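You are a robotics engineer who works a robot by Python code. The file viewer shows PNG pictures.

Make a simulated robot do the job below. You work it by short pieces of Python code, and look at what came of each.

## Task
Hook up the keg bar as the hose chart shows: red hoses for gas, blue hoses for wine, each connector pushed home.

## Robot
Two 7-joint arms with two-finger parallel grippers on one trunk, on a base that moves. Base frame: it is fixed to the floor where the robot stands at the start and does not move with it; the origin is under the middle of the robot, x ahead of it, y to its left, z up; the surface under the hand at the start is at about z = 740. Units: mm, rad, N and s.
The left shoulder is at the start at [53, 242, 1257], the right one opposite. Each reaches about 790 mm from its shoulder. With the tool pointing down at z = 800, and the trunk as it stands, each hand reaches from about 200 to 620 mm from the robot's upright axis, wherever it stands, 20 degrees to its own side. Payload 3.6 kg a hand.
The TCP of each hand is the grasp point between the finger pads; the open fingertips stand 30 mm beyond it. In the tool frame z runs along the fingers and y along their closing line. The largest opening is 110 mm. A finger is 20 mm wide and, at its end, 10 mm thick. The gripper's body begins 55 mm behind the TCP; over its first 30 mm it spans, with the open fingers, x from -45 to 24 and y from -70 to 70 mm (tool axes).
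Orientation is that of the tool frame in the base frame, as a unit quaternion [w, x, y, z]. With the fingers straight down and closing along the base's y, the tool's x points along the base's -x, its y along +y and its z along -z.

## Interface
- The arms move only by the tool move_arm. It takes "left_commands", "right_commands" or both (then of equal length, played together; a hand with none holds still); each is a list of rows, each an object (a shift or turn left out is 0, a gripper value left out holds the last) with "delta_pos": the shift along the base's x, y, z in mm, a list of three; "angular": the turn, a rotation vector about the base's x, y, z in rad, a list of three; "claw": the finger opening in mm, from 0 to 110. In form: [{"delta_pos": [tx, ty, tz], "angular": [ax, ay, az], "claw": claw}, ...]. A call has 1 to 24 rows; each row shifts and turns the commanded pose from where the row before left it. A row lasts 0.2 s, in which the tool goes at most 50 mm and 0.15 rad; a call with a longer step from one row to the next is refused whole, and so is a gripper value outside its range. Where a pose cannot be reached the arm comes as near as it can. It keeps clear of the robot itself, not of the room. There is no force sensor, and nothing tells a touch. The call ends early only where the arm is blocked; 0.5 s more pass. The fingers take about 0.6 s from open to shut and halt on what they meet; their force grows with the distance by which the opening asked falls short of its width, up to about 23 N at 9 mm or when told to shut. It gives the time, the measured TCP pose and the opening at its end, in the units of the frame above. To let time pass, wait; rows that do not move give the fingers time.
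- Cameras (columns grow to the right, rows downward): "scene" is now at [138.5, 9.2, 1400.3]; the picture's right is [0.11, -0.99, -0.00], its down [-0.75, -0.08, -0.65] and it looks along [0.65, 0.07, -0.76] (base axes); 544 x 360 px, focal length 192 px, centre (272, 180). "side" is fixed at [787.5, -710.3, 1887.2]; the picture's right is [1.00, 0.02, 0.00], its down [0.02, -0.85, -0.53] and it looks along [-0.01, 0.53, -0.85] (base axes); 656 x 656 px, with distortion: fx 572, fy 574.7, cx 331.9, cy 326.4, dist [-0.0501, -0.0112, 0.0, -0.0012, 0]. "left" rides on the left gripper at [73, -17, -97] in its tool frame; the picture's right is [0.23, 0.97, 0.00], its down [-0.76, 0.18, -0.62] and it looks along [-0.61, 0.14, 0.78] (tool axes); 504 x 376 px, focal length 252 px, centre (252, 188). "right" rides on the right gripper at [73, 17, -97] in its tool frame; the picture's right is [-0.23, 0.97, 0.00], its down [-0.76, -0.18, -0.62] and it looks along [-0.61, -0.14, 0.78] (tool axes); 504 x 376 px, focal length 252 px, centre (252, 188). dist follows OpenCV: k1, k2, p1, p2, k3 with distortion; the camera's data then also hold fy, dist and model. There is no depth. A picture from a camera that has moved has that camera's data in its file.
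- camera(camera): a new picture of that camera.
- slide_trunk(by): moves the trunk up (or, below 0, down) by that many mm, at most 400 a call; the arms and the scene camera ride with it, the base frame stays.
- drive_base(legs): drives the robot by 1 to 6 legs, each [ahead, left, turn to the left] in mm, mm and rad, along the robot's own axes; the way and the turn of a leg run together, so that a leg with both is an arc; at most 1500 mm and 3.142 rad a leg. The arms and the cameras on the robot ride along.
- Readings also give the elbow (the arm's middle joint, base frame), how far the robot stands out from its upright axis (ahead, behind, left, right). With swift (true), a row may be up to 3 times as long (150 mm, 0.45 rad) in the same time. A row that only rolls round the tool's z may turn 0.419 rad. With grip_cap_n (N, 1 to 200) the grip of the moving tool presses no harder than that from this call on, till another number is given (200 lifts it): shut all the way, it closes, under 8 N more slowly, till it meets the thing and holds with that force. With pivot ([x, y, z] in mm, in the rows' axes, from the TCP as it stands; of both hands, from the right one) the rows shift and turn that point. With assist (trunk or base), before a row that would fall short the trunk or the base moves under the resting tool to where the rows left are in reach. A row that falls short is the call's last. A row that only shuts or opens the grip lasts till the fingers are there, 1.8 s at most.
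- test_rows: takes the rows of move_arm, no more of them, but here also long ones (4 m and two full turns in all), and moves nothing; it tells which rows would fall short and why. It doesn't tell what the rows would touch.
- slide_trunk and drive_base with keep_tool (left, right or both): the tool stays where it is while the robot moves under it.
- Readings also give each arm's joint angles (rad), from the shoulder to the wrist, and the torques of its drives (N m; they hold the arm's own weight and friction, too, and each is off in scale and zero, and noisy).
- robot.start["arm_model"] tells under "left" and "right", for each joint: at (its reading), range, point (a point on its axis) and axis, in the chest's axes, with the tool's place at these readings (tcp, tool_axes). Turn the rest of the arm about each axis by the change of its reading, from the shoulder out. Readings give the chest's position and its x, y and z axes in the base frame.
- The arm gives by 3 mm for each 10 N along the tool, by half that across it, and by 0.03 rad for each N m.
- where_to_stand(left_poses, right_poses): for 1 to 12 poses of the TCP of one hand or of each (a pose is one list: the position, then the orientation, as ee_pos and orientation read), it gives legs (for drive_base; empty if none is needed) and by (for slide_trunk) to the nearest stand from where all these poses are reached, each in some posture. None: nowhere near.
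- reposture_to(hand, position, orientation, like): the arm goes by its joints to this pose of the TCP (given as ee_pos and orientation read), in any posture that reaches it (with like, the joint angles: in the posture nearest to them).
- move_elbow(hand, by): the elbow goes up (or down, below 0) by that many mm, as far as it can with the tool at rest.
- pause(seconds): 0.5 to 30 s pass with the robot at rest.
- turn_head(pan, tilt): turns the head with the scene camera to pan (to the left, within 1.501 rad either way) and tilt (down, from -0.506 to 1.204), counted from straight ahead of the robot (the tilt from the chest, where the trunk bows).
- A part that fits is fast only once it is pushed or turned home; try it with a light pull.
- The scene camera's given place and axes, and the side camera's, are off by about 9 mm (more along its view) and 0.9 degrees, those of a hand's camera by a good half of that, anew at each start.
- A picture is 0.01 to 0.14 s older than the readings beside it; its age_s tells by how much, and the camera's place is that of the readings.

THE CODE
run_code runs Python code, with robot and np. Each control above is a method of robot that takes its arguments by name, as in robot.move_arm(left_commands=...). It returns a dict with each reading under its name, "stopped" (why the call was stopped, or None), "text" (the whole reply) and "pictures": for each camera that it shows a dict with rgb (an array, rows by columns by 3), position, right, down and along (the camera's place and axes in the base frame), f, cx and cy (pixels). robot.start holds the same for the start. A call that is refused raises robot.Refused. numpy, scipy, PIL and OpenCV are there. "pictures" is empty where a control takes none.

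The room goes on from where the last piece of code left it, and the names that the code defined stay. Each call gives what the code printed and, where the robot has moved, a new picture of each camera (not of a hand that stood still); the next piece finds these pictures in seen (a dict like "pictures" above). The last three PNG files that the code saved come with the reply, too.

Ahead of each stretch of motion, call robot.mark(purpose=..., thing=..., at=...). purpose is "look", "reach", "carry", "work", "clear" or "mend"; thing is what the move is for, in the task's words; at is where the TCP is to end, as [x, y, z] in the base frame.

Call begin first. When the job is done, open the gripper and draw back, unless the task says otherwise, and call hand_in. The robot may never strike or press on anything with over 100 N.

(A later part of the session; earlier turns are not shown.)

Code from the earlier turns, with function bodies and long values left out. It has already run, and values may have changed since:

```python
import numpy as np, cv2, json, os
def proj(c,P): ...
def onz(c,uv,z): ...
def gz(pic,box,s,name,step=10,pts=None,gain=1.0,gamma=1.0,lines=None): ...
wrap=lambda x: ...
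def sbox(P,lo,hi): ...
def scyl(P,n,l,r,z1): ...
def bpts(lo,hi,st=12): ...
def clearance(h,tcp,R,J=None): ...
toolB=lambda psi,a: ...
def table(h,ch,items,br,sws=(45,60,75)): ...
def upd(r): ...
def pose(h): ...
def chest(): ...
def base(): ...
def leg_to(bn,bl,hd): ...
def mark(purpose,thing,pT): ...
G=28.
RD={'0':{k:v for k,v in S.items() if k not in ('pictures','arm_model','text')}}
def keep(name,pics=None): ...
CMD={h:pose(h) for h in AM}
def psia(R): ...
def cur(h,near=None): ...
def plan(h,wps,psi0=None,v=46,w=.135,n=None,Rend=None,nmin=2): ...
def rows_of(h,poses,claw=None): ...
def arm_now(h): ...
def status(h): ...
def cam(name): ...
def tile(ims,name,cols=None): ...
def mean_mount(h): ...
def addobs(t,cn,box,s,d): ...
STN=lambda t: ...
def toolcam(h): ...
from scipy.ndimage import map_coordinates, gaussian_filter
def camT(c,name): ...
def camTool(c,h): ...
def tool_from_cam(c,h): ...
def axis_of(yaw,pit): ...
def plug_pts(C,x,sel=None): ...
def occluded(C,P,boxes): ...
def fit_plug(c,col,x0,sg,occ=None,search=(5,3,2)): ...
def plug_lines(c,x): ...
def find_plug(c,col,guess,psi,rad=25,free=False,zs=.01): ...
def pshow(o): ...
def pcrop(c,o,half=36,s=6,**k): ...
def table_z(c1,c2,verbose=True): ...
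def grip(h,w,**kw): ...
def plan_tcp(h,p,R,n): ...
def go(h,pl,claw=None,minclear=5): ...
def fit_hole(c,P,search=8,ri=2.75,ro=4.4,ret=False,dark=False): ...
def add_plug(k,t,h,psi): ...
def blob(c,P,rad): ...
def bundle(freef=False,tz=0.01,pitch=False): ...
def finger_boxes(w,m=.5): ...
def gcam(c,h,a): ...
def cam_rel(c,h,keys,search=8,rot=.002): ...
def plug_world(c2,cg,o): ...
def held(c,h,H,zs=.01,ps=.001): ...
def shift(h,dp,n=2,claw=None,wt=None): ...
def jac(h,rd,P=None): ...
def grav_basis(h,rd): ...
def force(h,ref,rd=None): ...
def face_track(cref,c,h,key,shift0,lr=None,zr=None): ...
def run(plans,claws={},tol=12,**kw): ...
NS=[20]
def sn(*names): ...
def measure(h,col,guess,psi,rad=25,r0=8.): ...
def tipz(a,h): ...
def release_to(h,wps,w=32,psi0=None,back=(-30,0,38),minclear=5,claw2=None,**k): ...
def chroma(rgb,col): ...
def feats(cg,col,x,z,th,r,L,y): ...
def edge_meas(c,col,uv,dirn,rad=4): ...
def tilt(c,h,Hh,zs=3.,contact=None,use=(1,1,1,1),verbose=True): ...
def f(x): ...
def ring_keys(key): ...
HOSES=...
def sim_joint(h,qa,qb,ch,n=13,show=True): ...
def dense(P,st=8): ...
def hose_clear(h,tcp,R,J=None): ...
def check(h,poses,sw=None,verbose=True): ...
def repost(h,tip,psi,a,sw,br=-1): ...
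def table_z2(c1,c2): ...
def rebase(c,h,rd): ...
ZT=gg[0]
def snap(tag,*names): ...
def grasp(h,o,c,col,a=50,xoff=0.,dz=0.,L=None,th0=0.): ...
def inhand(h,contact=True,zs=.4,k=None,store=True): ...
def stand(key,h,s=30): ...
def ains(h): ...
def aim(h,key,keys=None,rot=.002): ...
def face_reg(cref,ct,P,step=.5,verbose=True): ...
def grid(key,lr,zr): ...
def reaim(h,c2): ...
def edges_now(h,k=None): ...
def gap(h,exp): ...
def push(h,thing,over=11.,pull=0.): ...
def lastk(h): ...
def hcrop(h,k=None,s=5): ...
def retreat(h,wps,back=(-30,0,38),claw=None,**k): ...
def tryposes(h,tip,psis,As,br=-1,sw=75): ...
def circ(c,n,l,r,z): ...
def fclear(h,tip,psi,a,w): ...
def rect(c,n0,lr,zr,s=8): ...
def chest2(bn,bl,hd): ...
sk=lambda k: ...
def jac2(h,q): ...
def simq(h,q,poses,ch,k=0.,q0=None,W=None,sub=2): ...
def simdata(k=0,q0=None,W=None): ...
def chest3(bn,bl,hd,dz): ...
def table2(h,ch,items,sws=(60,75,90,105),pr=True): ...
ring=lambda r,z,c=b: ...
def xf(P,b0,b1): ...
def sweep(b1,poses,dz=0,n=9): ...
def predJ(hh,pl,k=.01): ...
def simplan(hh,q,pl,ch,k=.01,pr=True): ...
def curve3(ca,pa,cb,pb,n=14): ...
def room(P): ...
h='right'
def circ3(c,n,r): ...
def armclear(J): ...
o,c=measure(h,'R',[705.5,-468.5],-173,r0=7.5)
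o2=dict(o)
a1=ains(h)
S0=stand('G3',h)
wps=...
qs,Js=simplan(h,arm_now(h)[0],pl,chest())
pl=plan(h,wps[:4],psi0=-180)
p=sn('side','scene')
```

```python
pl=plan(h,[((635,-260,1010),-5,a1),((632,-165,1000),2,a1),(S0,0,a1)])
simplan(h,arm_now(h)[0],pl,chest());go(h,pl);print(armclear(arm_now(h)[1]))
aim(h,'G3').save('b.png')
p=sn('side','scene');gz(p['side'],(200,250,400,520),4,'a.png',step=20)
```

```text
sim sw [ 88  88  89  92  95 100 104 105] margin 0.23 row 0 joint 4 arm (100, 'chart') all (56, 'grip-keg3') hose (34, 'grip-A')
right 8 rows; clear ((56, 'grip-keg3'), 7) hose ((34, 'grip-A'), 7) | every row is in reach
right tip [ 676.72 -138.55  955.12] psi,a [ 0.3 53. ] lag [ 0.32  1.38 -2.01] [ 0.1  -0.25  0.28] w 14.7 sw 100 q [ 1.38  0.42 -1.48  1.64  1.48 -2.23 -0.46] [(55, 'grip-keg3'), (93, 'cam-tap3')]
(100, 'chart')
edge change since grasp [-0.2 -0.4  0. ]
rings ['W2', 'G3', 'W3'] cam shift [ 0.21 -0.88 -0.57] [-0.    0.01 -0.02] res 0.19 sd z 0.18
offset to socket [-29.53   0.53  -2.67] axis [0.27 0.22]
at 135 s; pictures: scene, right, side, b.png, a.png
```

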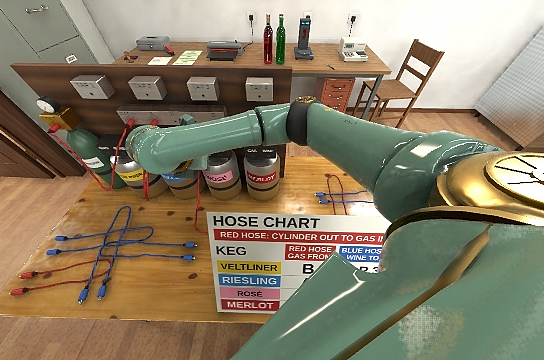

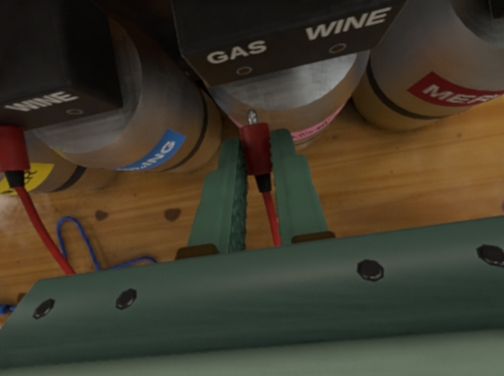

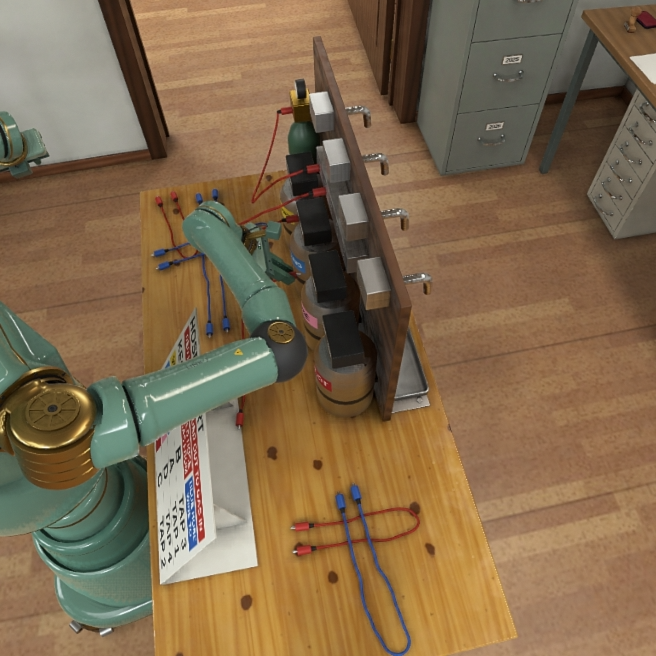

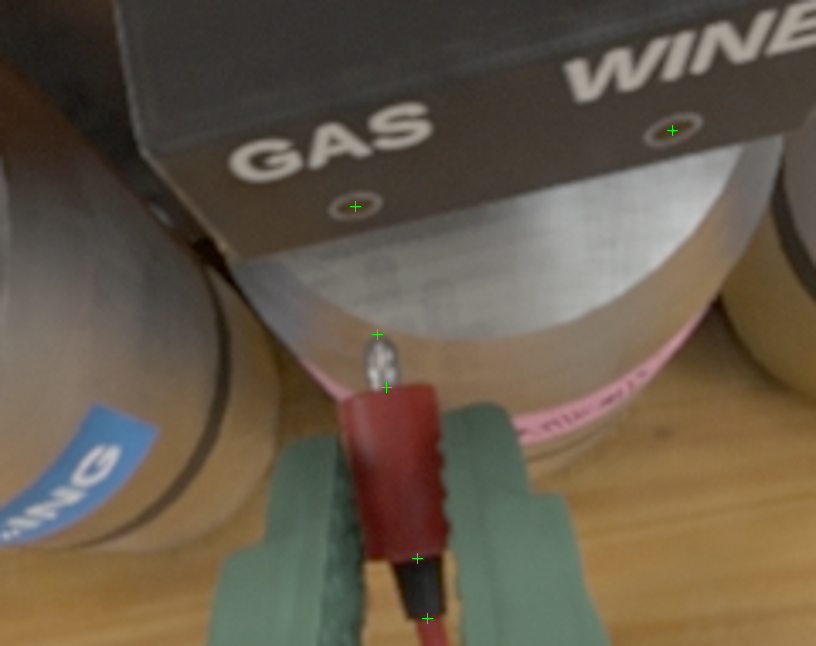

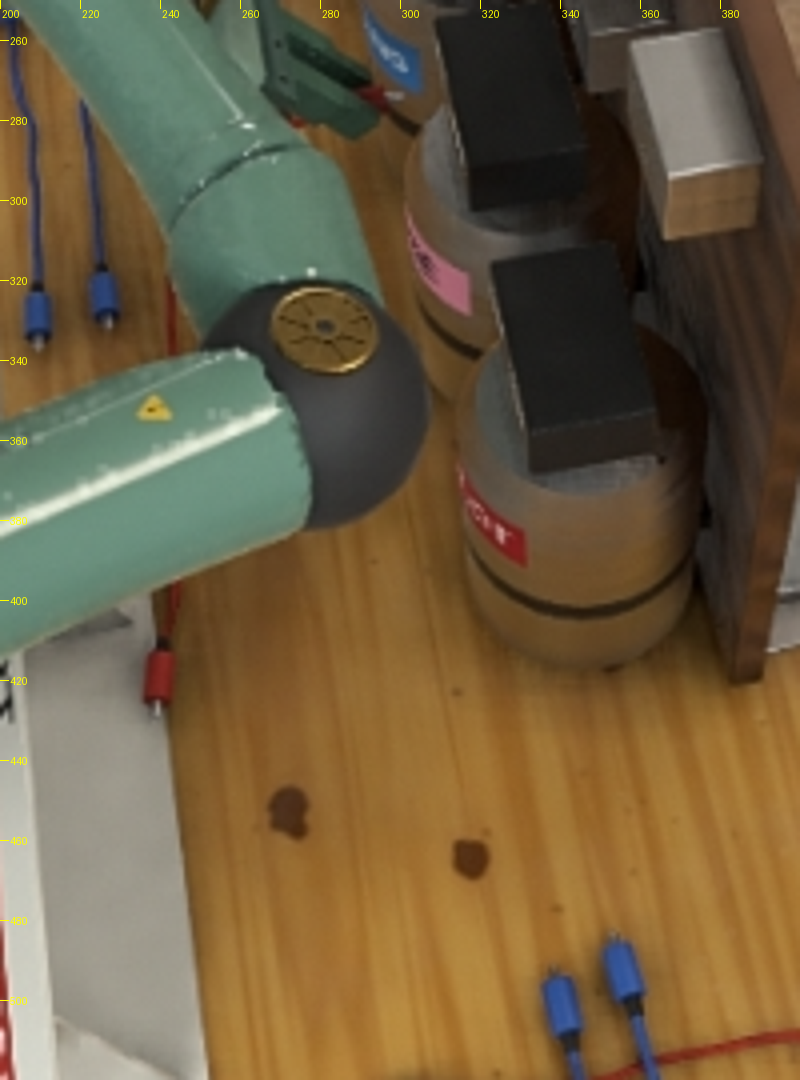

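```python
push(h,'red hose connector into Rose keg GAS')
p=sn('side','scene');gz(p['side'],(180,330,300,470),7,'b.png',step=20)
```

```text
front-socket [-4.26  0.12  0.12] match 0.94 force [10.8  0.5  1.9] lag [-3.9  0.9 -1. ] slip [ 0.5 -0.   0. ]
front-socket [-0.16  0.24  0.43] match 0.93 force [23.8  4.3 -0.8] lag [-10.2   0.9  -2.3] slip [ 0.3 -0.1 -0. ]
front-socket [-0.24  0.19  0.3 ] match 0.92 force [ 5.1 -0.8 -0.4] lag [-0.3  0.9 -1.7] slip [ 0.3 -0.1  0. ]
at 139 s; pictures: scene, right, side, a.png, b.png
```

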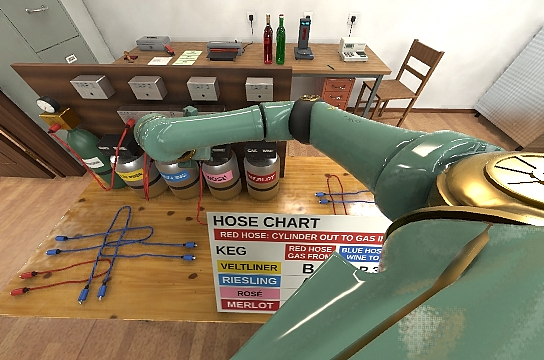

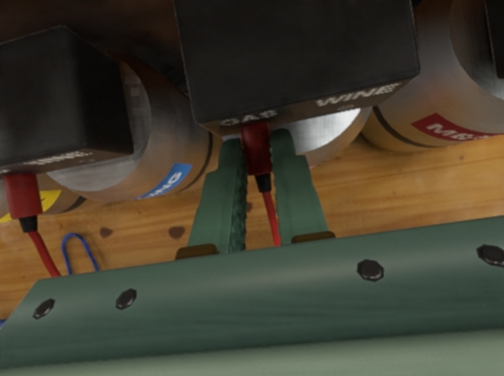

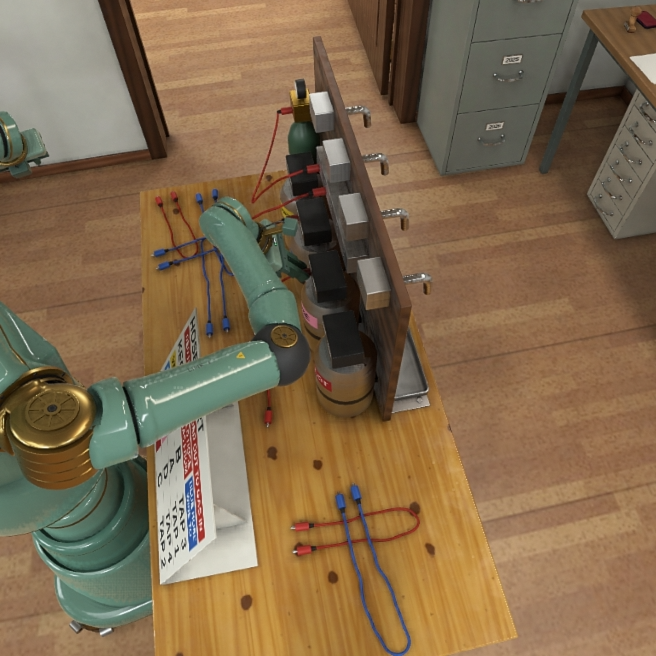

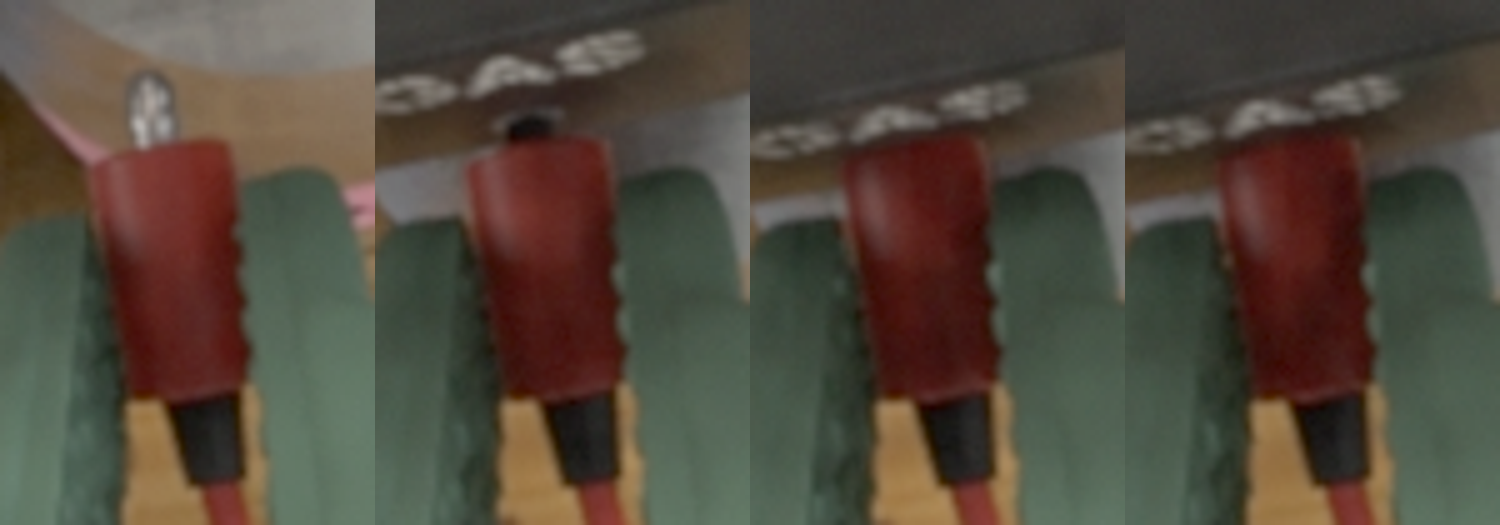

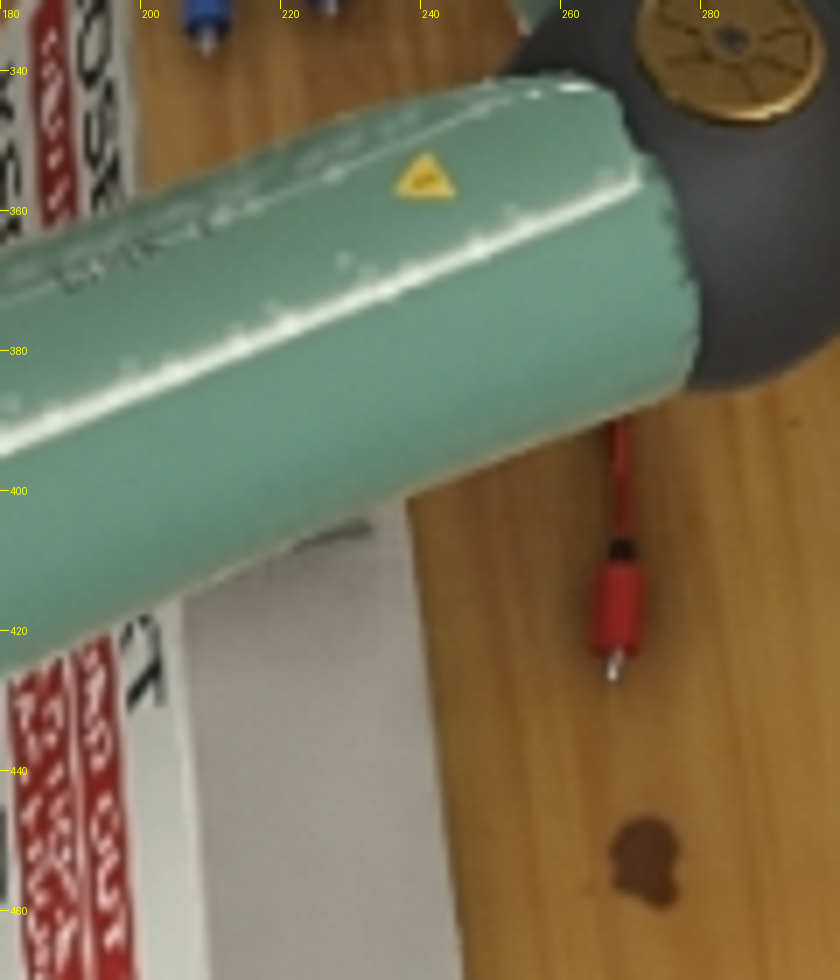

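```python
cs=camT(p['side'],'side');cc=camT(p['scene'],'scene')
print(onz(cs,(268,417),ZT+7.5),onz(cs,(267.3,426),ZT+7.5),onz(cs,(268.7,400),ZT+5))
gz(p['scene'],(170,140,250,240),9,'a.png',step=10)
HOSES['G3']=np.array([[685,-140,958],[650,-142,940],[615,-145,890],[595,-148,830],[580,-160,775],[582,-200,748],[582,-280,746]],float)
table2(h,chest(),[('t%d'%a,(577,-322,749),-100,a) for a in(55,60,65)])
for a in (55,60,65):
    R=toolB(-100,a);print(a,hose_clear(h,np.array([577,-322,749])-G*R[:,2],R)[:3])
P,psi,a=cur(h,0)
for wps in ([(P+[-30,0,38],0,a),((635,-260,985),-30,60),((590,-335,880),-85,61),((577,-324,790),-100,61)],):
    pl=plan(h,wps);check(h,pl);qs,Js=simplan(h,arm_now(h)[0],pl,chest());print(qs[::3].round(2),[armclear(J) for J in Js[::3]])
```

```text
[ 581.21 -341.    749.2 ] [ 576.88 -361.01  749.2 ] [ 588.18 -300.76  746.7 ]
t55   d515  | m 0.32   46 plugG3 | m 0.59   46 plugG3 | m 0.79   46 plugG3 | m 0.54   31 chart  (32, 'grip-table')
t60   d497  | m 0.31   54 keg3   | m 0.58   54 keg3   | m 0.88   54 keg3   | m 0.64   35 chart  (34, 'grip-table')
t65   d480  | m 0.31   63 keg3   | m 0.58   62 keg4   | m 0.88   60 keg4   | m 0.73   38 chart  (37, 'grip-table')
55 [(21, 'wrist-G3'), (26, 'grip-G3'), (102, 'cam-G3')]
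60 [(28, 'grip-G3'), (39, 'wrist-G3'), (117, 'cam-G3')]
65 [(30, 'grip-G3'), (57, 'wrist-G3'), (123, 'cam-G3')]
right 16 rows; clear ((29, 'grip-chart'), 11) hose ((42, 'grip-G3'), 2) | every row is in reach
sim sw [101  99  96  92  89  86  83  82  80  79  79  78  78  79  80  80] margin 0.39 row 3 joint 6 arm (50, 'chart') all (29, 'grip-chart') hose (39, 'grip-G3')
[[ 1.41  0.44 -1.44  1.63  1.51 -2.24 -0.52]
 [ 1.56  0.54 -1.58  1.87  1.99 -2.47  0.1 ]
 [ 1.68  0.62 -1.76  1.97  2.19 -2.39  0.5 ]
 [ 1.68  0.66 -1.88  1.95  2.24 -2.25  0.78]
 [ 1.55  0.66 -1.91  1.83  2.19 -2.07  0.97]
 [ 1.33  0.57 -1.88  1.55  2.06 -1.88  0.99]] [(107, 'tap4'), (110, 'tap4'), (118, 'chart'), (92, 'chart'), (61, 'chart'), (55, 'chart')]
at 139 s; pictures: scene, side, a.png
```

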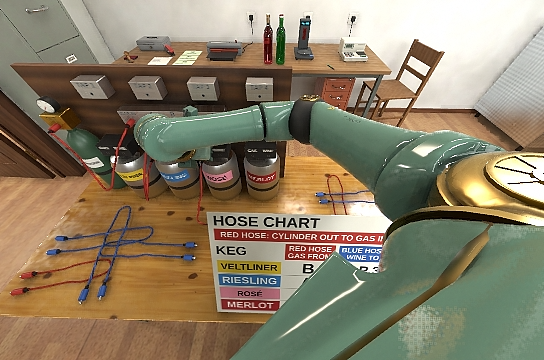

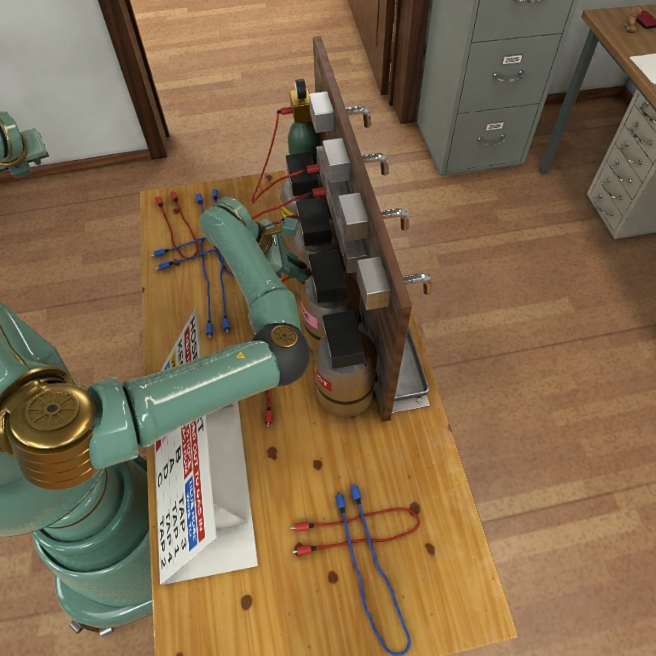

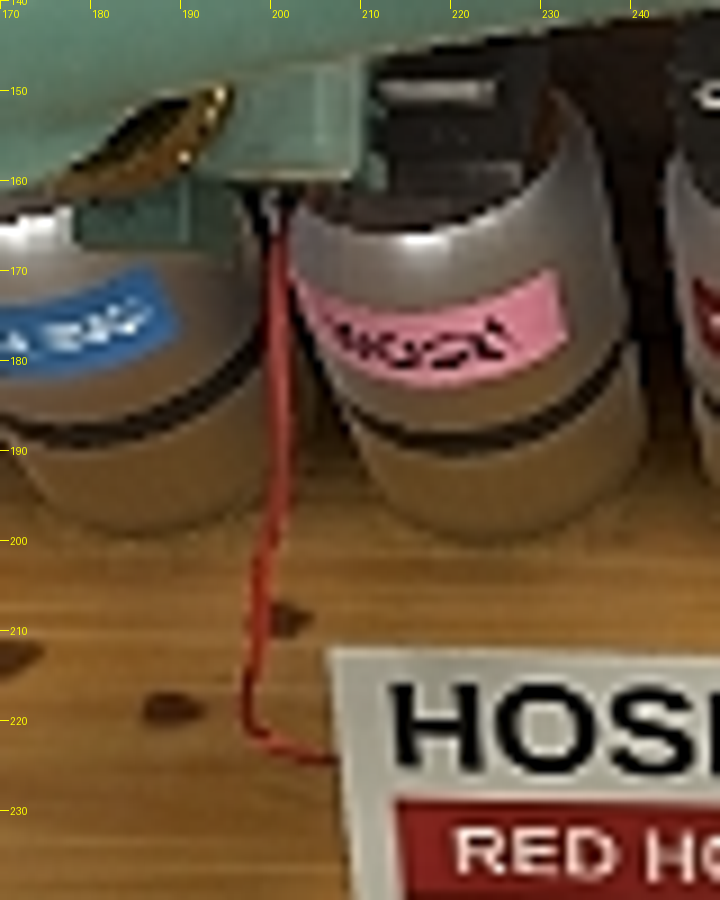

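```python
def sideplug(col,guess,rad=14,c=None,z=None):
    c=c or camT(sn('side')['side'],'side');u=proj(c,np.array([guess[0],guess[1],ZT+7.5]))[0];M=chroma(c['rgb'],col)
    Y,X=np.mgrid[:M.shape[0],:M.shape[1]];from scipy.ndimage import uniform_filter
    S_=gaussian_filter(M,2.2)*(np.hypot(X-u[0],Y-u[1])<rad);j,i=np.unravel_index(S_.argmax(),S_.shape)
    Wt=np.clip(M-.5*S_.max(),0,None)*(np.hypot(X-i,Y-j)<8);m=np.array([(Wt*X).sum(),(Wt*Y).sum()])/Wt.sum()+.5
    return onz(c,m,ZT+7.5),S_.max()
mark('clear','red hose connector in Rose keg GAS',CMD[h][0]+[-30,0,38])
grip(h,32);t,sc=sideplug('R',(581,-341));print(t,sc)
assert np.linalg.norm(t[:2]-[581,-341])<12
P,psi,a=cur(h,0)
pl=plan(h,[(P+[-30,0,38],0,a),((640,-265,985),-30,58),((600,-350,880),-85,57),((t[0],t[1]-1,790),-101,57)])
mark('reach','loose end of the Rose gas hose',pl[-1][0])
go(h,pl);print(armclear(arm_now(h)[1]))
o,c=measure(h,'R',t[:2],-101,r0=7.5)
gz(c,(130,30,390,250),4,'a.png',step=20,lines=plug_lines(c,o['x']))
```

```text
[ 582.43 -341.25  749.2 ] 0.48388911472474183
right 16 rows; clear ((37, 'grip-chart'), 10) hose ((42, 'grip-G3'), 2) | every row is in reach
right tip [ 583.48 -345.31  787.89] psi,a [-101.3   56.7] lag [ 1.08 -2.95 -2.18] [-0.31 -0.12 -0.28] w 31.9 sw 78 q [ 1.34  0.57 -1.92  1.51  2.12 -1.92  0.99] [(41, 'grip-keg4'), (59, 'wrist-keg4')]
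(55, 'keg3')
found P [ 582.03 -344.08  749.23] psi -101.9 pit 0.0 r 7.54 L 26.07 n [13, 13, 11, 11] rms 0.28
at 143 s; pictures: scene, right, side, a.png
```

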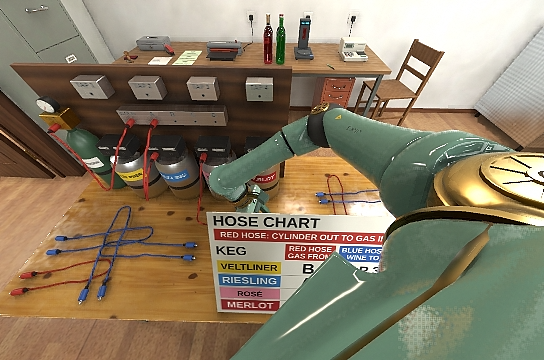

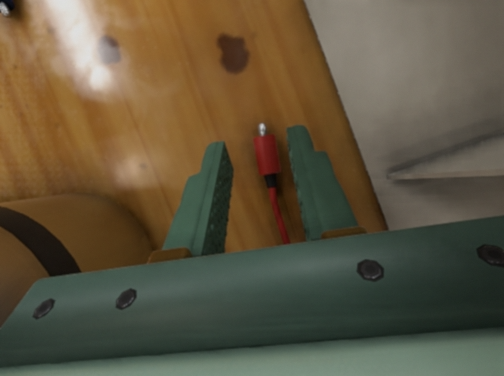

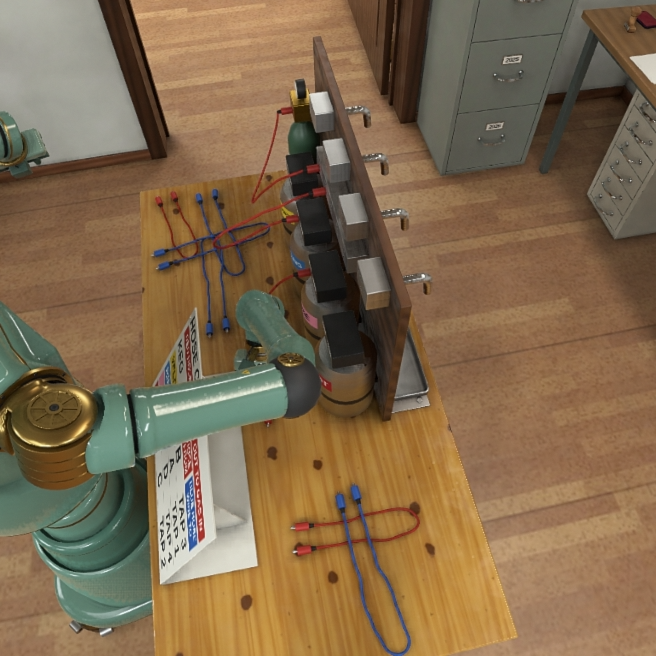

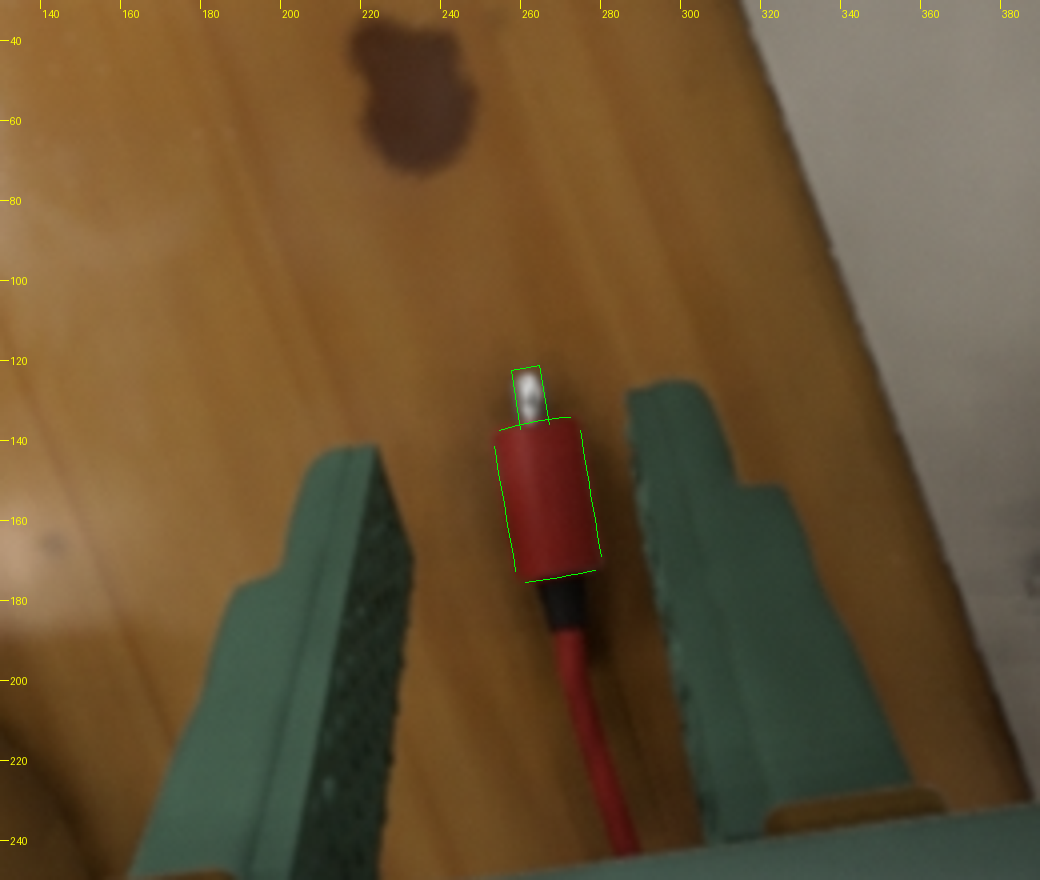

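```python
CMD[h]=(CMD[h][0]+[.8,0,-1.5],CMD[h][1])
Hh=grasp(h,o,c,'R',a=57,L=25.7);print(armclear(arm_now(h)[1]),force(h,RD[str(NS[0]-1)]).round(1))
tile(inhand(h,contact=True,zs=.4),'a.png')
```

```text
right tip [ 581.87 -341.01  748.34] psi,a [-102.2   56.9] lag [ 0.14  0.09 -0.65] [-0.13 -0.1  -0.3 ] w 14.3 sw 79 q [ 1.24  0.52 -1.9   1.38  2.04 -1.86  0.92] [(32, 'grip-table'), (49, 'fore-keg4')]
(47, 'keg3') [-0.2 -1.  -0.2]
tilt fit x 0.59 z 0.45 pitch -1.2 L 25.71  pin z 0.05 res [-0.1 -0.2  0.1  0.2  0.2  0.1 -0.1]
at 145 s; pictures: scene, right, side, a.png
```

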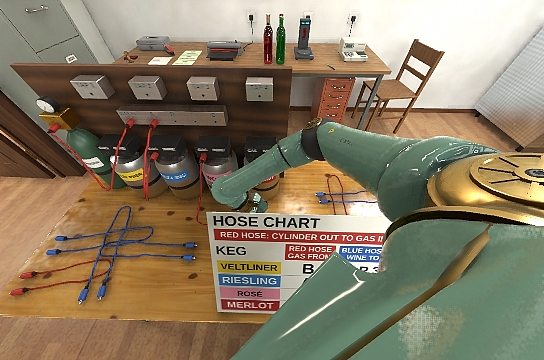

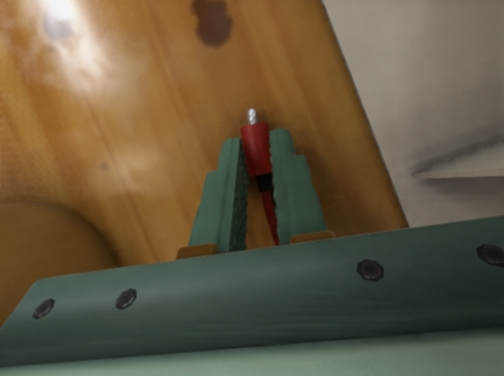

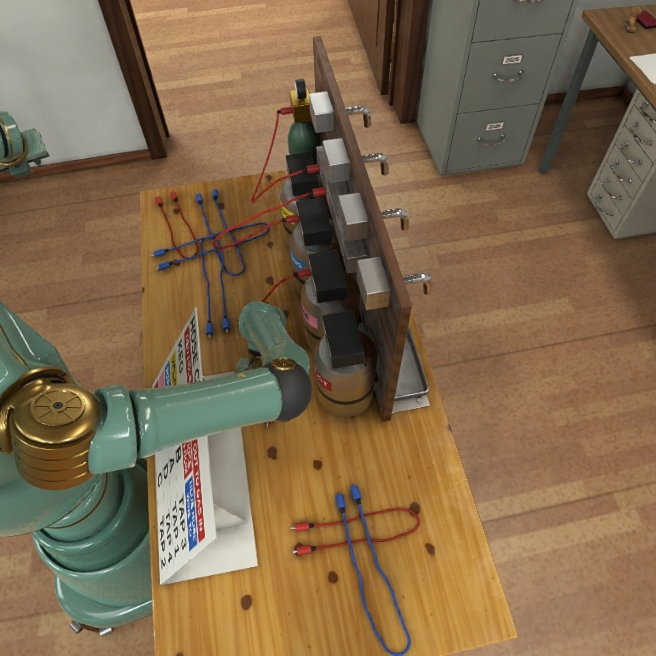

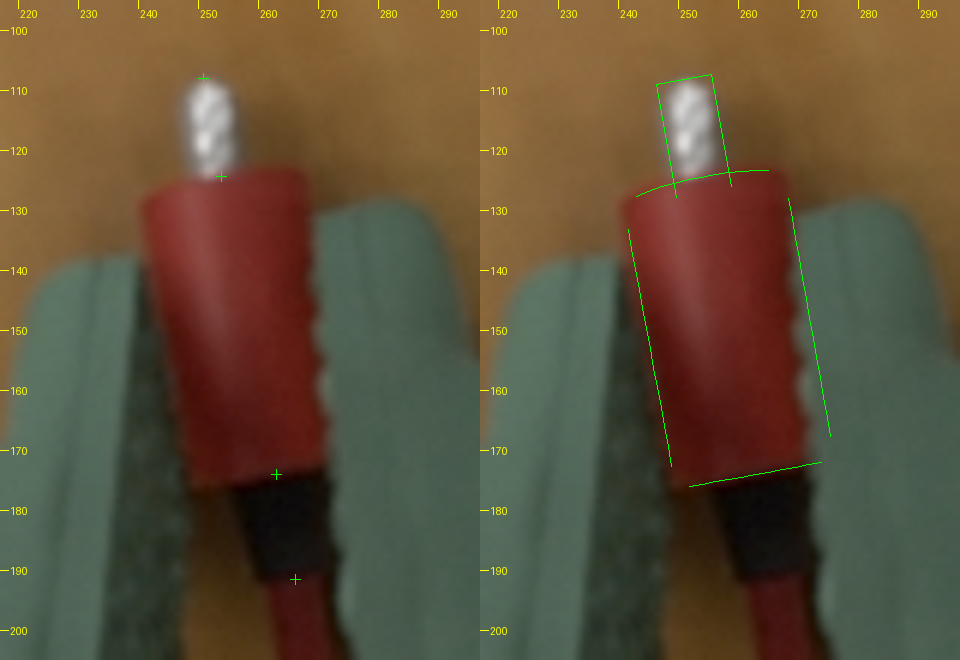

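```python
def carry(h,key,wps,thing,s=30,psi0=None,minclear=8,drop=()):
    a1=ains(h);S0=stand(key,h,s)
    for k in drop: HOSES.pop(k,None)
    pl=plan(h,[(w[0],w[1],w[2] if len(w)>2 else a1) for w in wps]+[(S0,0,a1)],psi0=psi0)
    qs,Js=simplan(h,arm_now(h)[0],pl,chest())
    if min(armclear(J) for J in Js)[0]<minclear: raise RuntimeError('arm too near')
    mark('carry',thing,pl[-1][0]);go(h,pl,minclear=minclear);print(armclear(arm_now(h)[1]))
carry(h,'D',[((592,-338,850),-95,57),((635,-295,995),-40),((695,-200,1040),-5)],'Rose gas hose to manifold port D',drop=['G3'])
aim(h,'D').save('b.png')
```

```text
sim sw [ 79  78  78  77  76  76  76  76  77  78  80  82  85  90  96 103 106] margin 0.37 row 13 joint 6 arm (49, 'keg3') all (38, 'grip-chart') hose (119, 'grip-A')
right 17 rows; clear ((38, 'grip-chart'), 5) hose ((119, 'grip-A'), 16) | every row is in reach
right tip [ 735.73 -179.53 1035.27] psi,a [-0.  55.7] lag [-0.22 -0.44 -0.06] [ 0.13 -0.07 -0.04] w 14.3 sw 104 q [ 1.45  0.58 -1.28  1.69  1.65 -2.33 -0.62] [(47, 'cam-tap3'), (55, 'grip-man')]
(102, 'tap4')
edge change since grasp [-0.2 -0.6 -0.2]
rings ['B', 'C', 'D'] cam shift [0.56 0.01 0.11] [0.01 0.02 0.02] res 0.07 sd z 0.28
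offset to socket [-29.58  -0.5   -0.11] axis [-0.06  0.1 ]
at 149 s; pictures: scene, right, side, b.png
```

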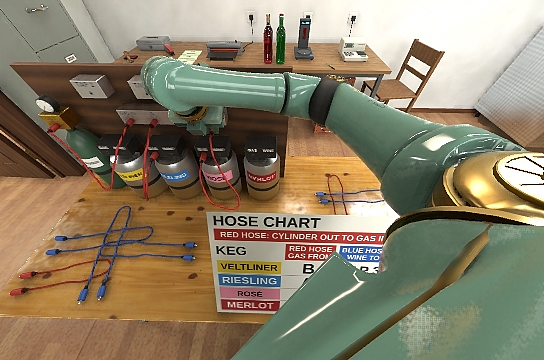

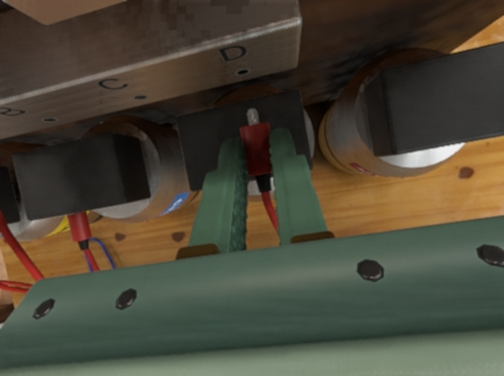

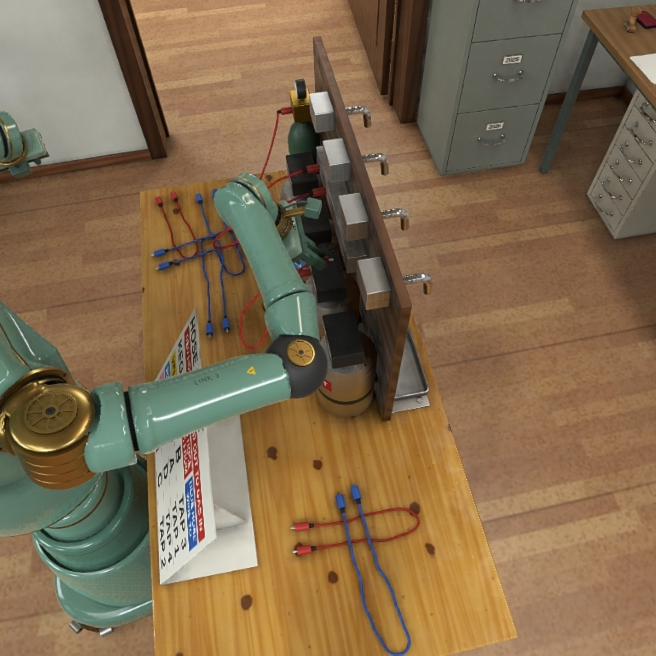

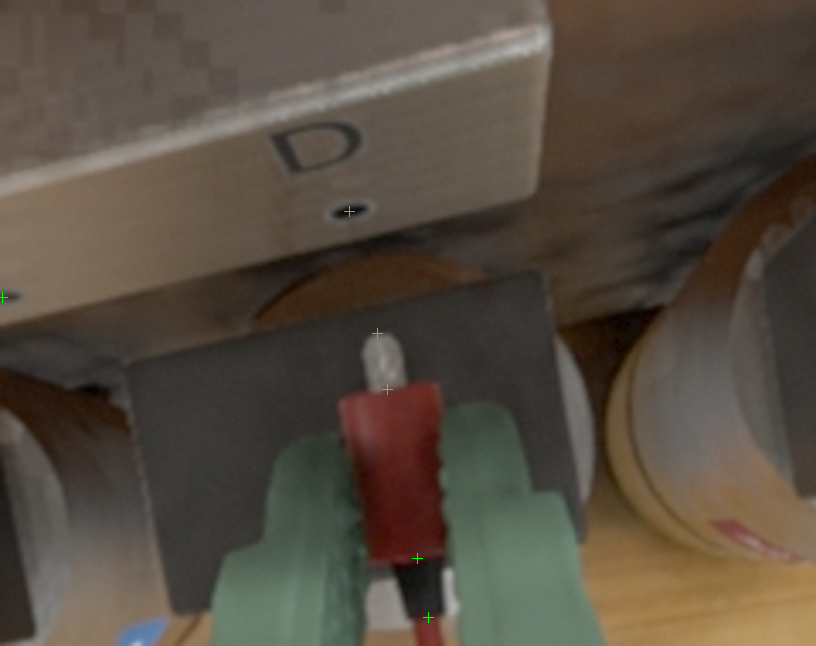

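```python
print(clearance(h,CMD[h][0]+[32,0,0],CMD[h][1])[:2])
push(h,'red hose connector into manifold port D');
```

```text
[(23, 'grip-man'), (30, 'cam-tap3')]
front-socket [-4.5   0.32 -0.09] match 0.85 force [9.9 0.8 0.4] lag [-5.8 -0.4 -0.3] slip [-0.1 -0.4 -0. ]
front-socket [-0.32  0.28 -0.31] match 0.78 force [22.9  4.3  1.3] lag [-8.6 -0.1  0.4] slip [-0.2 -0.4  0. ]
front-socket [-0.52  0.23 -0.15] match 0.78 force [ 1.2 -0.5 -0.5] lag [ 0.2 -1.1  0.1] slip [-0.2 -0.3 -0. ]
at 152 s; pictures: scene, right, side, a.png
```

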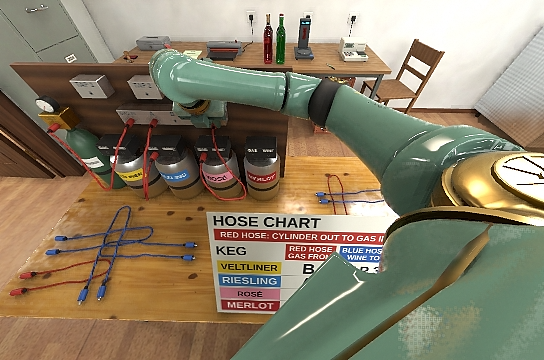

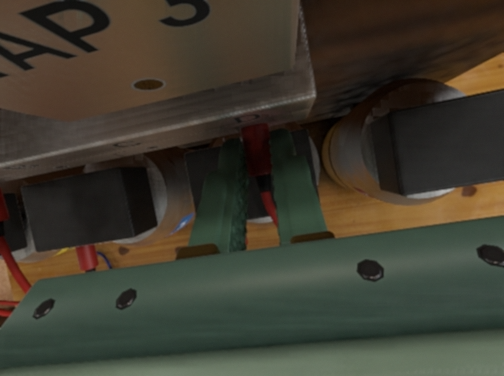

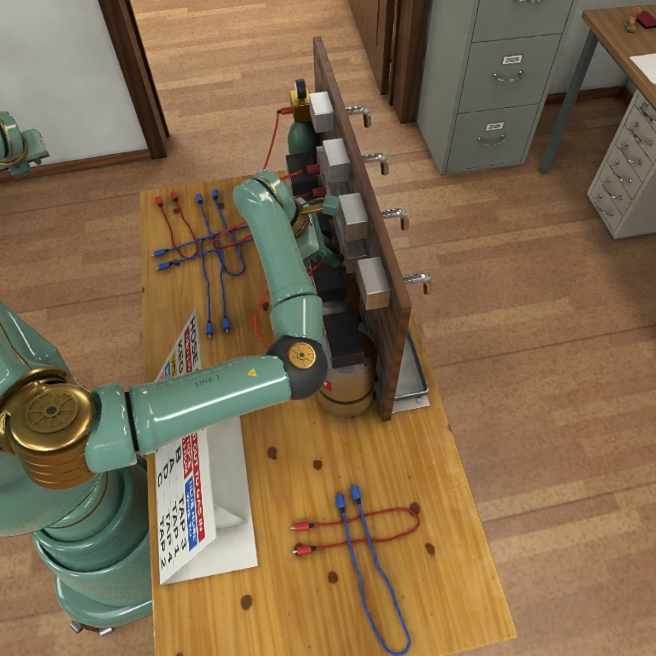

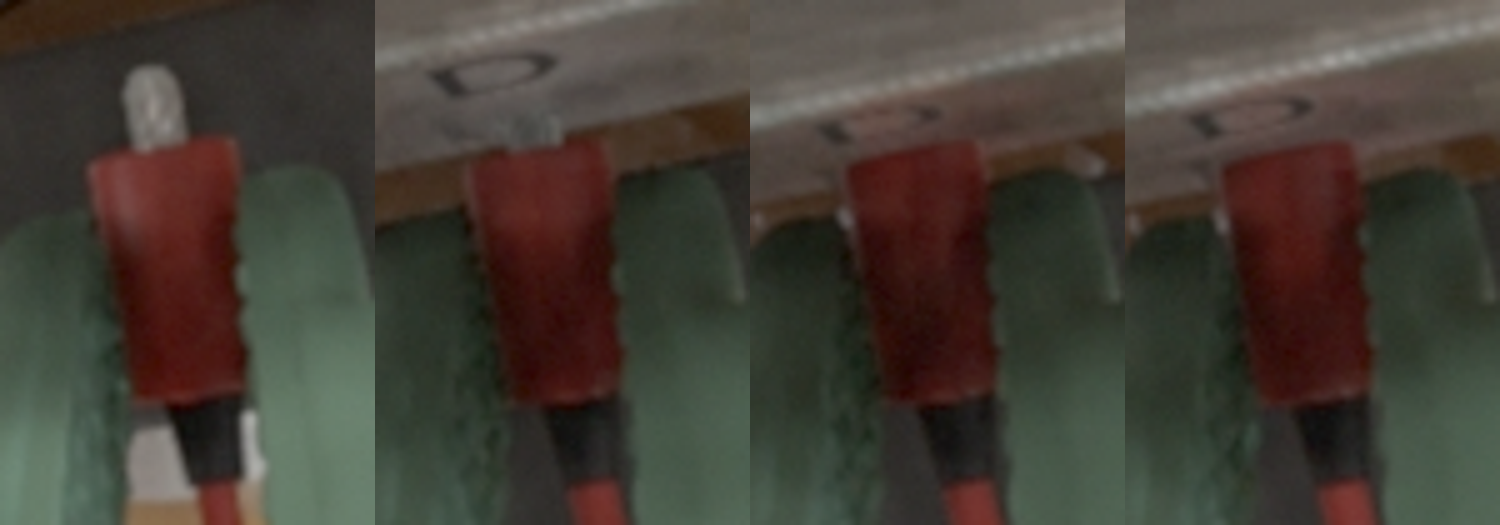

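```python
HOSES['D']=np.array([[744,-179,1036],[700,-190,1020],[650,-230,985],[600,-260,935],[575,-230,890],[600,-170,890],[650,-145,935],[685,-140,958]],float)
def leave(h,wps,thing,nxt,back=(-30,0,38),w=32,minclear=8,claw2=None,dry=False,**k):
    P,psi,a=cur(h,0);pl=plan(h,[(P+back,psi,a)]+wps,psi0=psi,**k);cl,ok=check(h,pl);qs,Js=simplan(h,arm_now(h)[0],pl,chest())
    if dry: return pl
    if not ok or min(cl,min(armclear(J) for J in Js)[0])<minclear: raise RuntimeError('not run')
    mark('clear',thing,pl[1][0]);grip(h,w)
    if nxt: mark('reach',nxt,pl[-1][0])
    cw=None if claw2 is None else [None]*4+[claw2]*(len(pl)-4)
    run({h:pl},{h:cw});status(h);print(armclear(arm_now(h)[1]))
leave(h,[((695,-330,1045),-22,56),((672,-470,985),-68,57),((645,-555,895),-135,57),((609,-579,790),-180,57)],'red hose connector in manifold port D','red hose for the Merlot keg')
o,c=measure(h,'R',[610.5,-578],-180,r0=7.5)
gz(c,(130,30,390,250),4,'a.png',step=20,lines=plug_lines(c,o['x']))
```

```text
right 27 rows; clear ((37, 'grip-plugD'), 0) hose ((34, 'grip-D'), 2) | every row is in reach
sim sw [105 103  98  93  90  87  85  83  82  81  80  80  79  78  77  77  76  75  74  72  71  68  66  62  59  55  53] margin 0.30 row 7 joint 4 arm (56, 'tap4') all (37, 'grip-plugD') hose (34, 'grip-D')
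right tip [ 610.41 -578.77  789.88] psi,a [179.7  57.2] lag [ 1.35  0.24 -0.08] [-0.23 -0.15 -0.3 ] w 32.1 sw 52 q [ 1.36  1.43 -2.1   1.61  2.36 -1.34  1.03] [(73, 'grip-table'), (115, 'cam-chart')]
(143, 'chart')
found P [ 615.42 -578.93  749.31] psi -184.7 pit 0.0 r 7.61 L 26.54 n [13, 13, 11, 11] rms 0.42
at 159 s; pictures: scene, right, side, a.png
```

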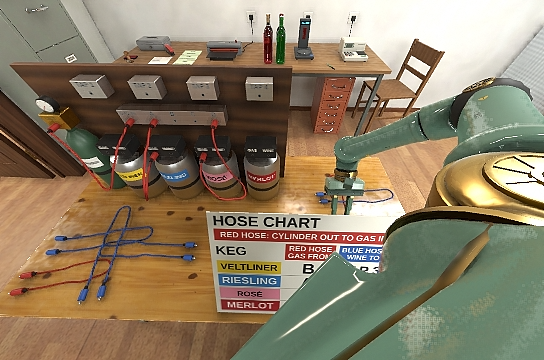

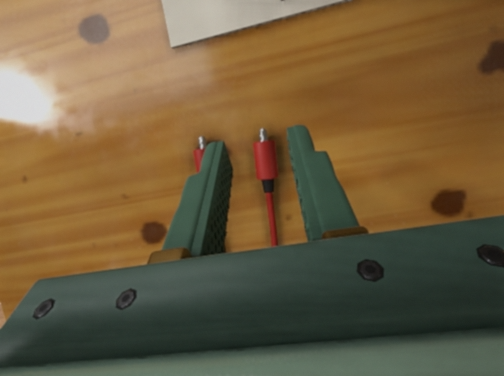

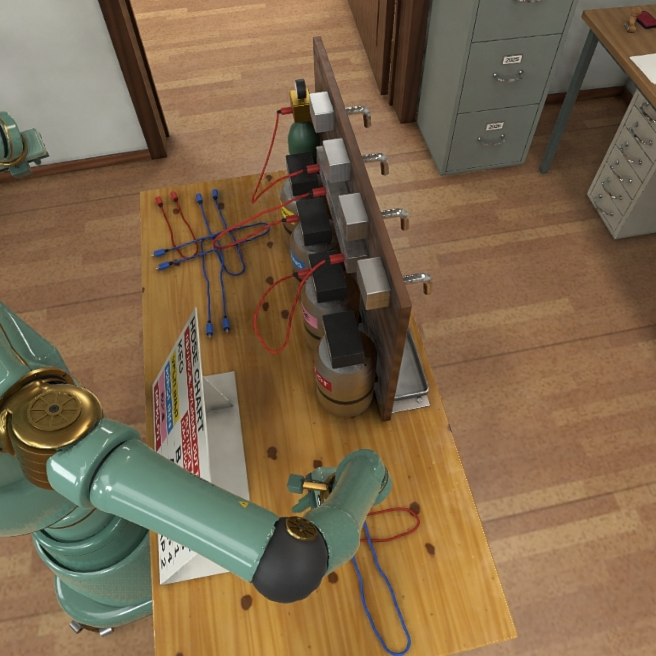

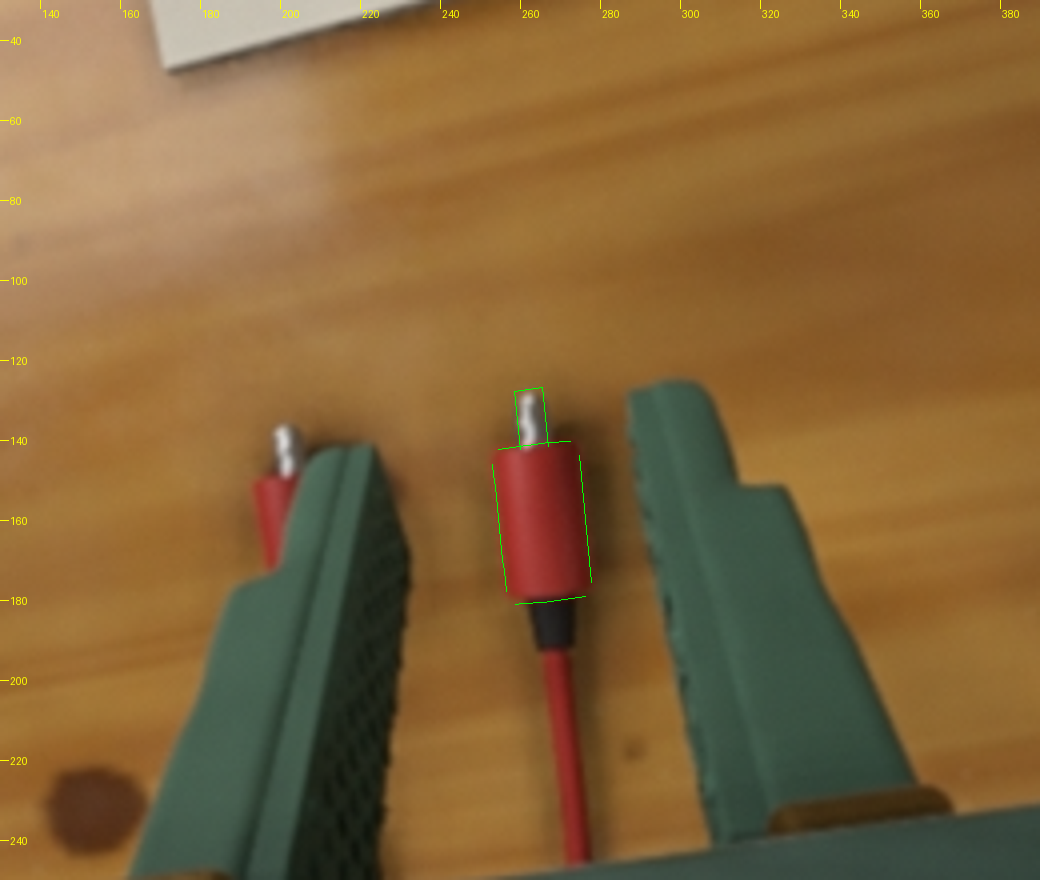

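```python
p=sn('side','scene');cs=camT(p['side'],'side');cc=camT(p['scene'],'scene')
HOSES['D']=curve3(cc,[(214,128),(212,143),(215,157),(228,170),(241,183),(245,194),(236,200),(218,197),(206,187),(202,172),(203,161)],cs,[(328,261),(314,268),(301,289),(291,318),(285,343),(275,353),(261,343),(255,318),(262,295),(279,280),(297,274)]);print(HOSES['D'].round())
Hh=grasp(h,o,c,'R',a=57,L=25.7)
tile(inhand(h,contact=True,zs=.4),'a.png')
a1=ains(h);S0=stand('G4',h)
wps=[((590,-570,810),-183,57),((595,-540,920),-145,57),((640,-480,1010),-80,56),((665,-385,1040),-30,55),((655,-305,1000),-3,a1),(S0,0,a1)]
pl=plan(h,wps,psi0=-184);check(h,pl);qs,Js=simplan(h,arm_now(h)[0],pl,chest());print(len(pl),qs[::4].round(2))
```

```text
[[ 747. -180. 1035.]
 [ 721. -177. 1019.]
 [ 703. -177.  987.]
 [ 687. -189.  961.]
 [ 669. -216.  948.]
 [ 657. -238.  932.]
 [ 643. -260.  905.]
 [ 612. -267.  890.]
 [ 593. -235.  898.]
 [ 591. -207.  911.]
 [ 601. -175.  925.]
 [ 619. -160.  948.]
 [ 653. -151.  964.]
 [ 690. -142.  959.]]
right tip [ 613.76 -578.99  749.14] psi,a [175.4  56.9] lag [0.07 0.29 0.15] [-0.28  0.1   0.12] w 14.8 sw 45 q [ 1.24  1.33 -2.1   1.45  2.44 -1.21  0.92] [(33, 'grip-table'), (100, 'wrist-table')]
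tilt fit x -0.29 z 0.23 pitch -0.7 L 25.69  pin z -0.00 res [ 0.8 -0.3  0.6 -1.1 -0.7 -0.2 -0. ]
right 28 rows; clear ((51, 'grip-table'), 0) hose ((32, 'grip-D'), 27) | every row is in reach
sim sw [ 48  54  62  67  71  73  76  78  80  81  82  83  83  84  84  84  84  84  85  86  87  89  92  96 101 108 122 134] margin -0.38 row 27 joint 6 arm (5, 'chart') all (5, 'upper-chart') hose (32, 'grip-D')
28 [[ 1.28  1.39 -2.09  1.55  2.39 -1.23  0.99]
 [ 1.49  1.53 -1.91  1.92  2.36 -1.79  1.31]
 [ 1.58  1.42 -1.8   2.06  2.49 -2.22  1.35]
 [ 1.7   1.28 -1.79  2.14  2.66 -2.58  1.31]
 [ 1.79  1.16 -1.8   2.23  2.68 -2.77  1.11]
 [ 1.73  1.06 -1.66  2.29  2.57 -2.86  0.78]
 [ 1.35  0.93 -1.28  2.32  2.31 -2.94  0.35]]
at 161 s; pictures: scene, right, side, a.png
```

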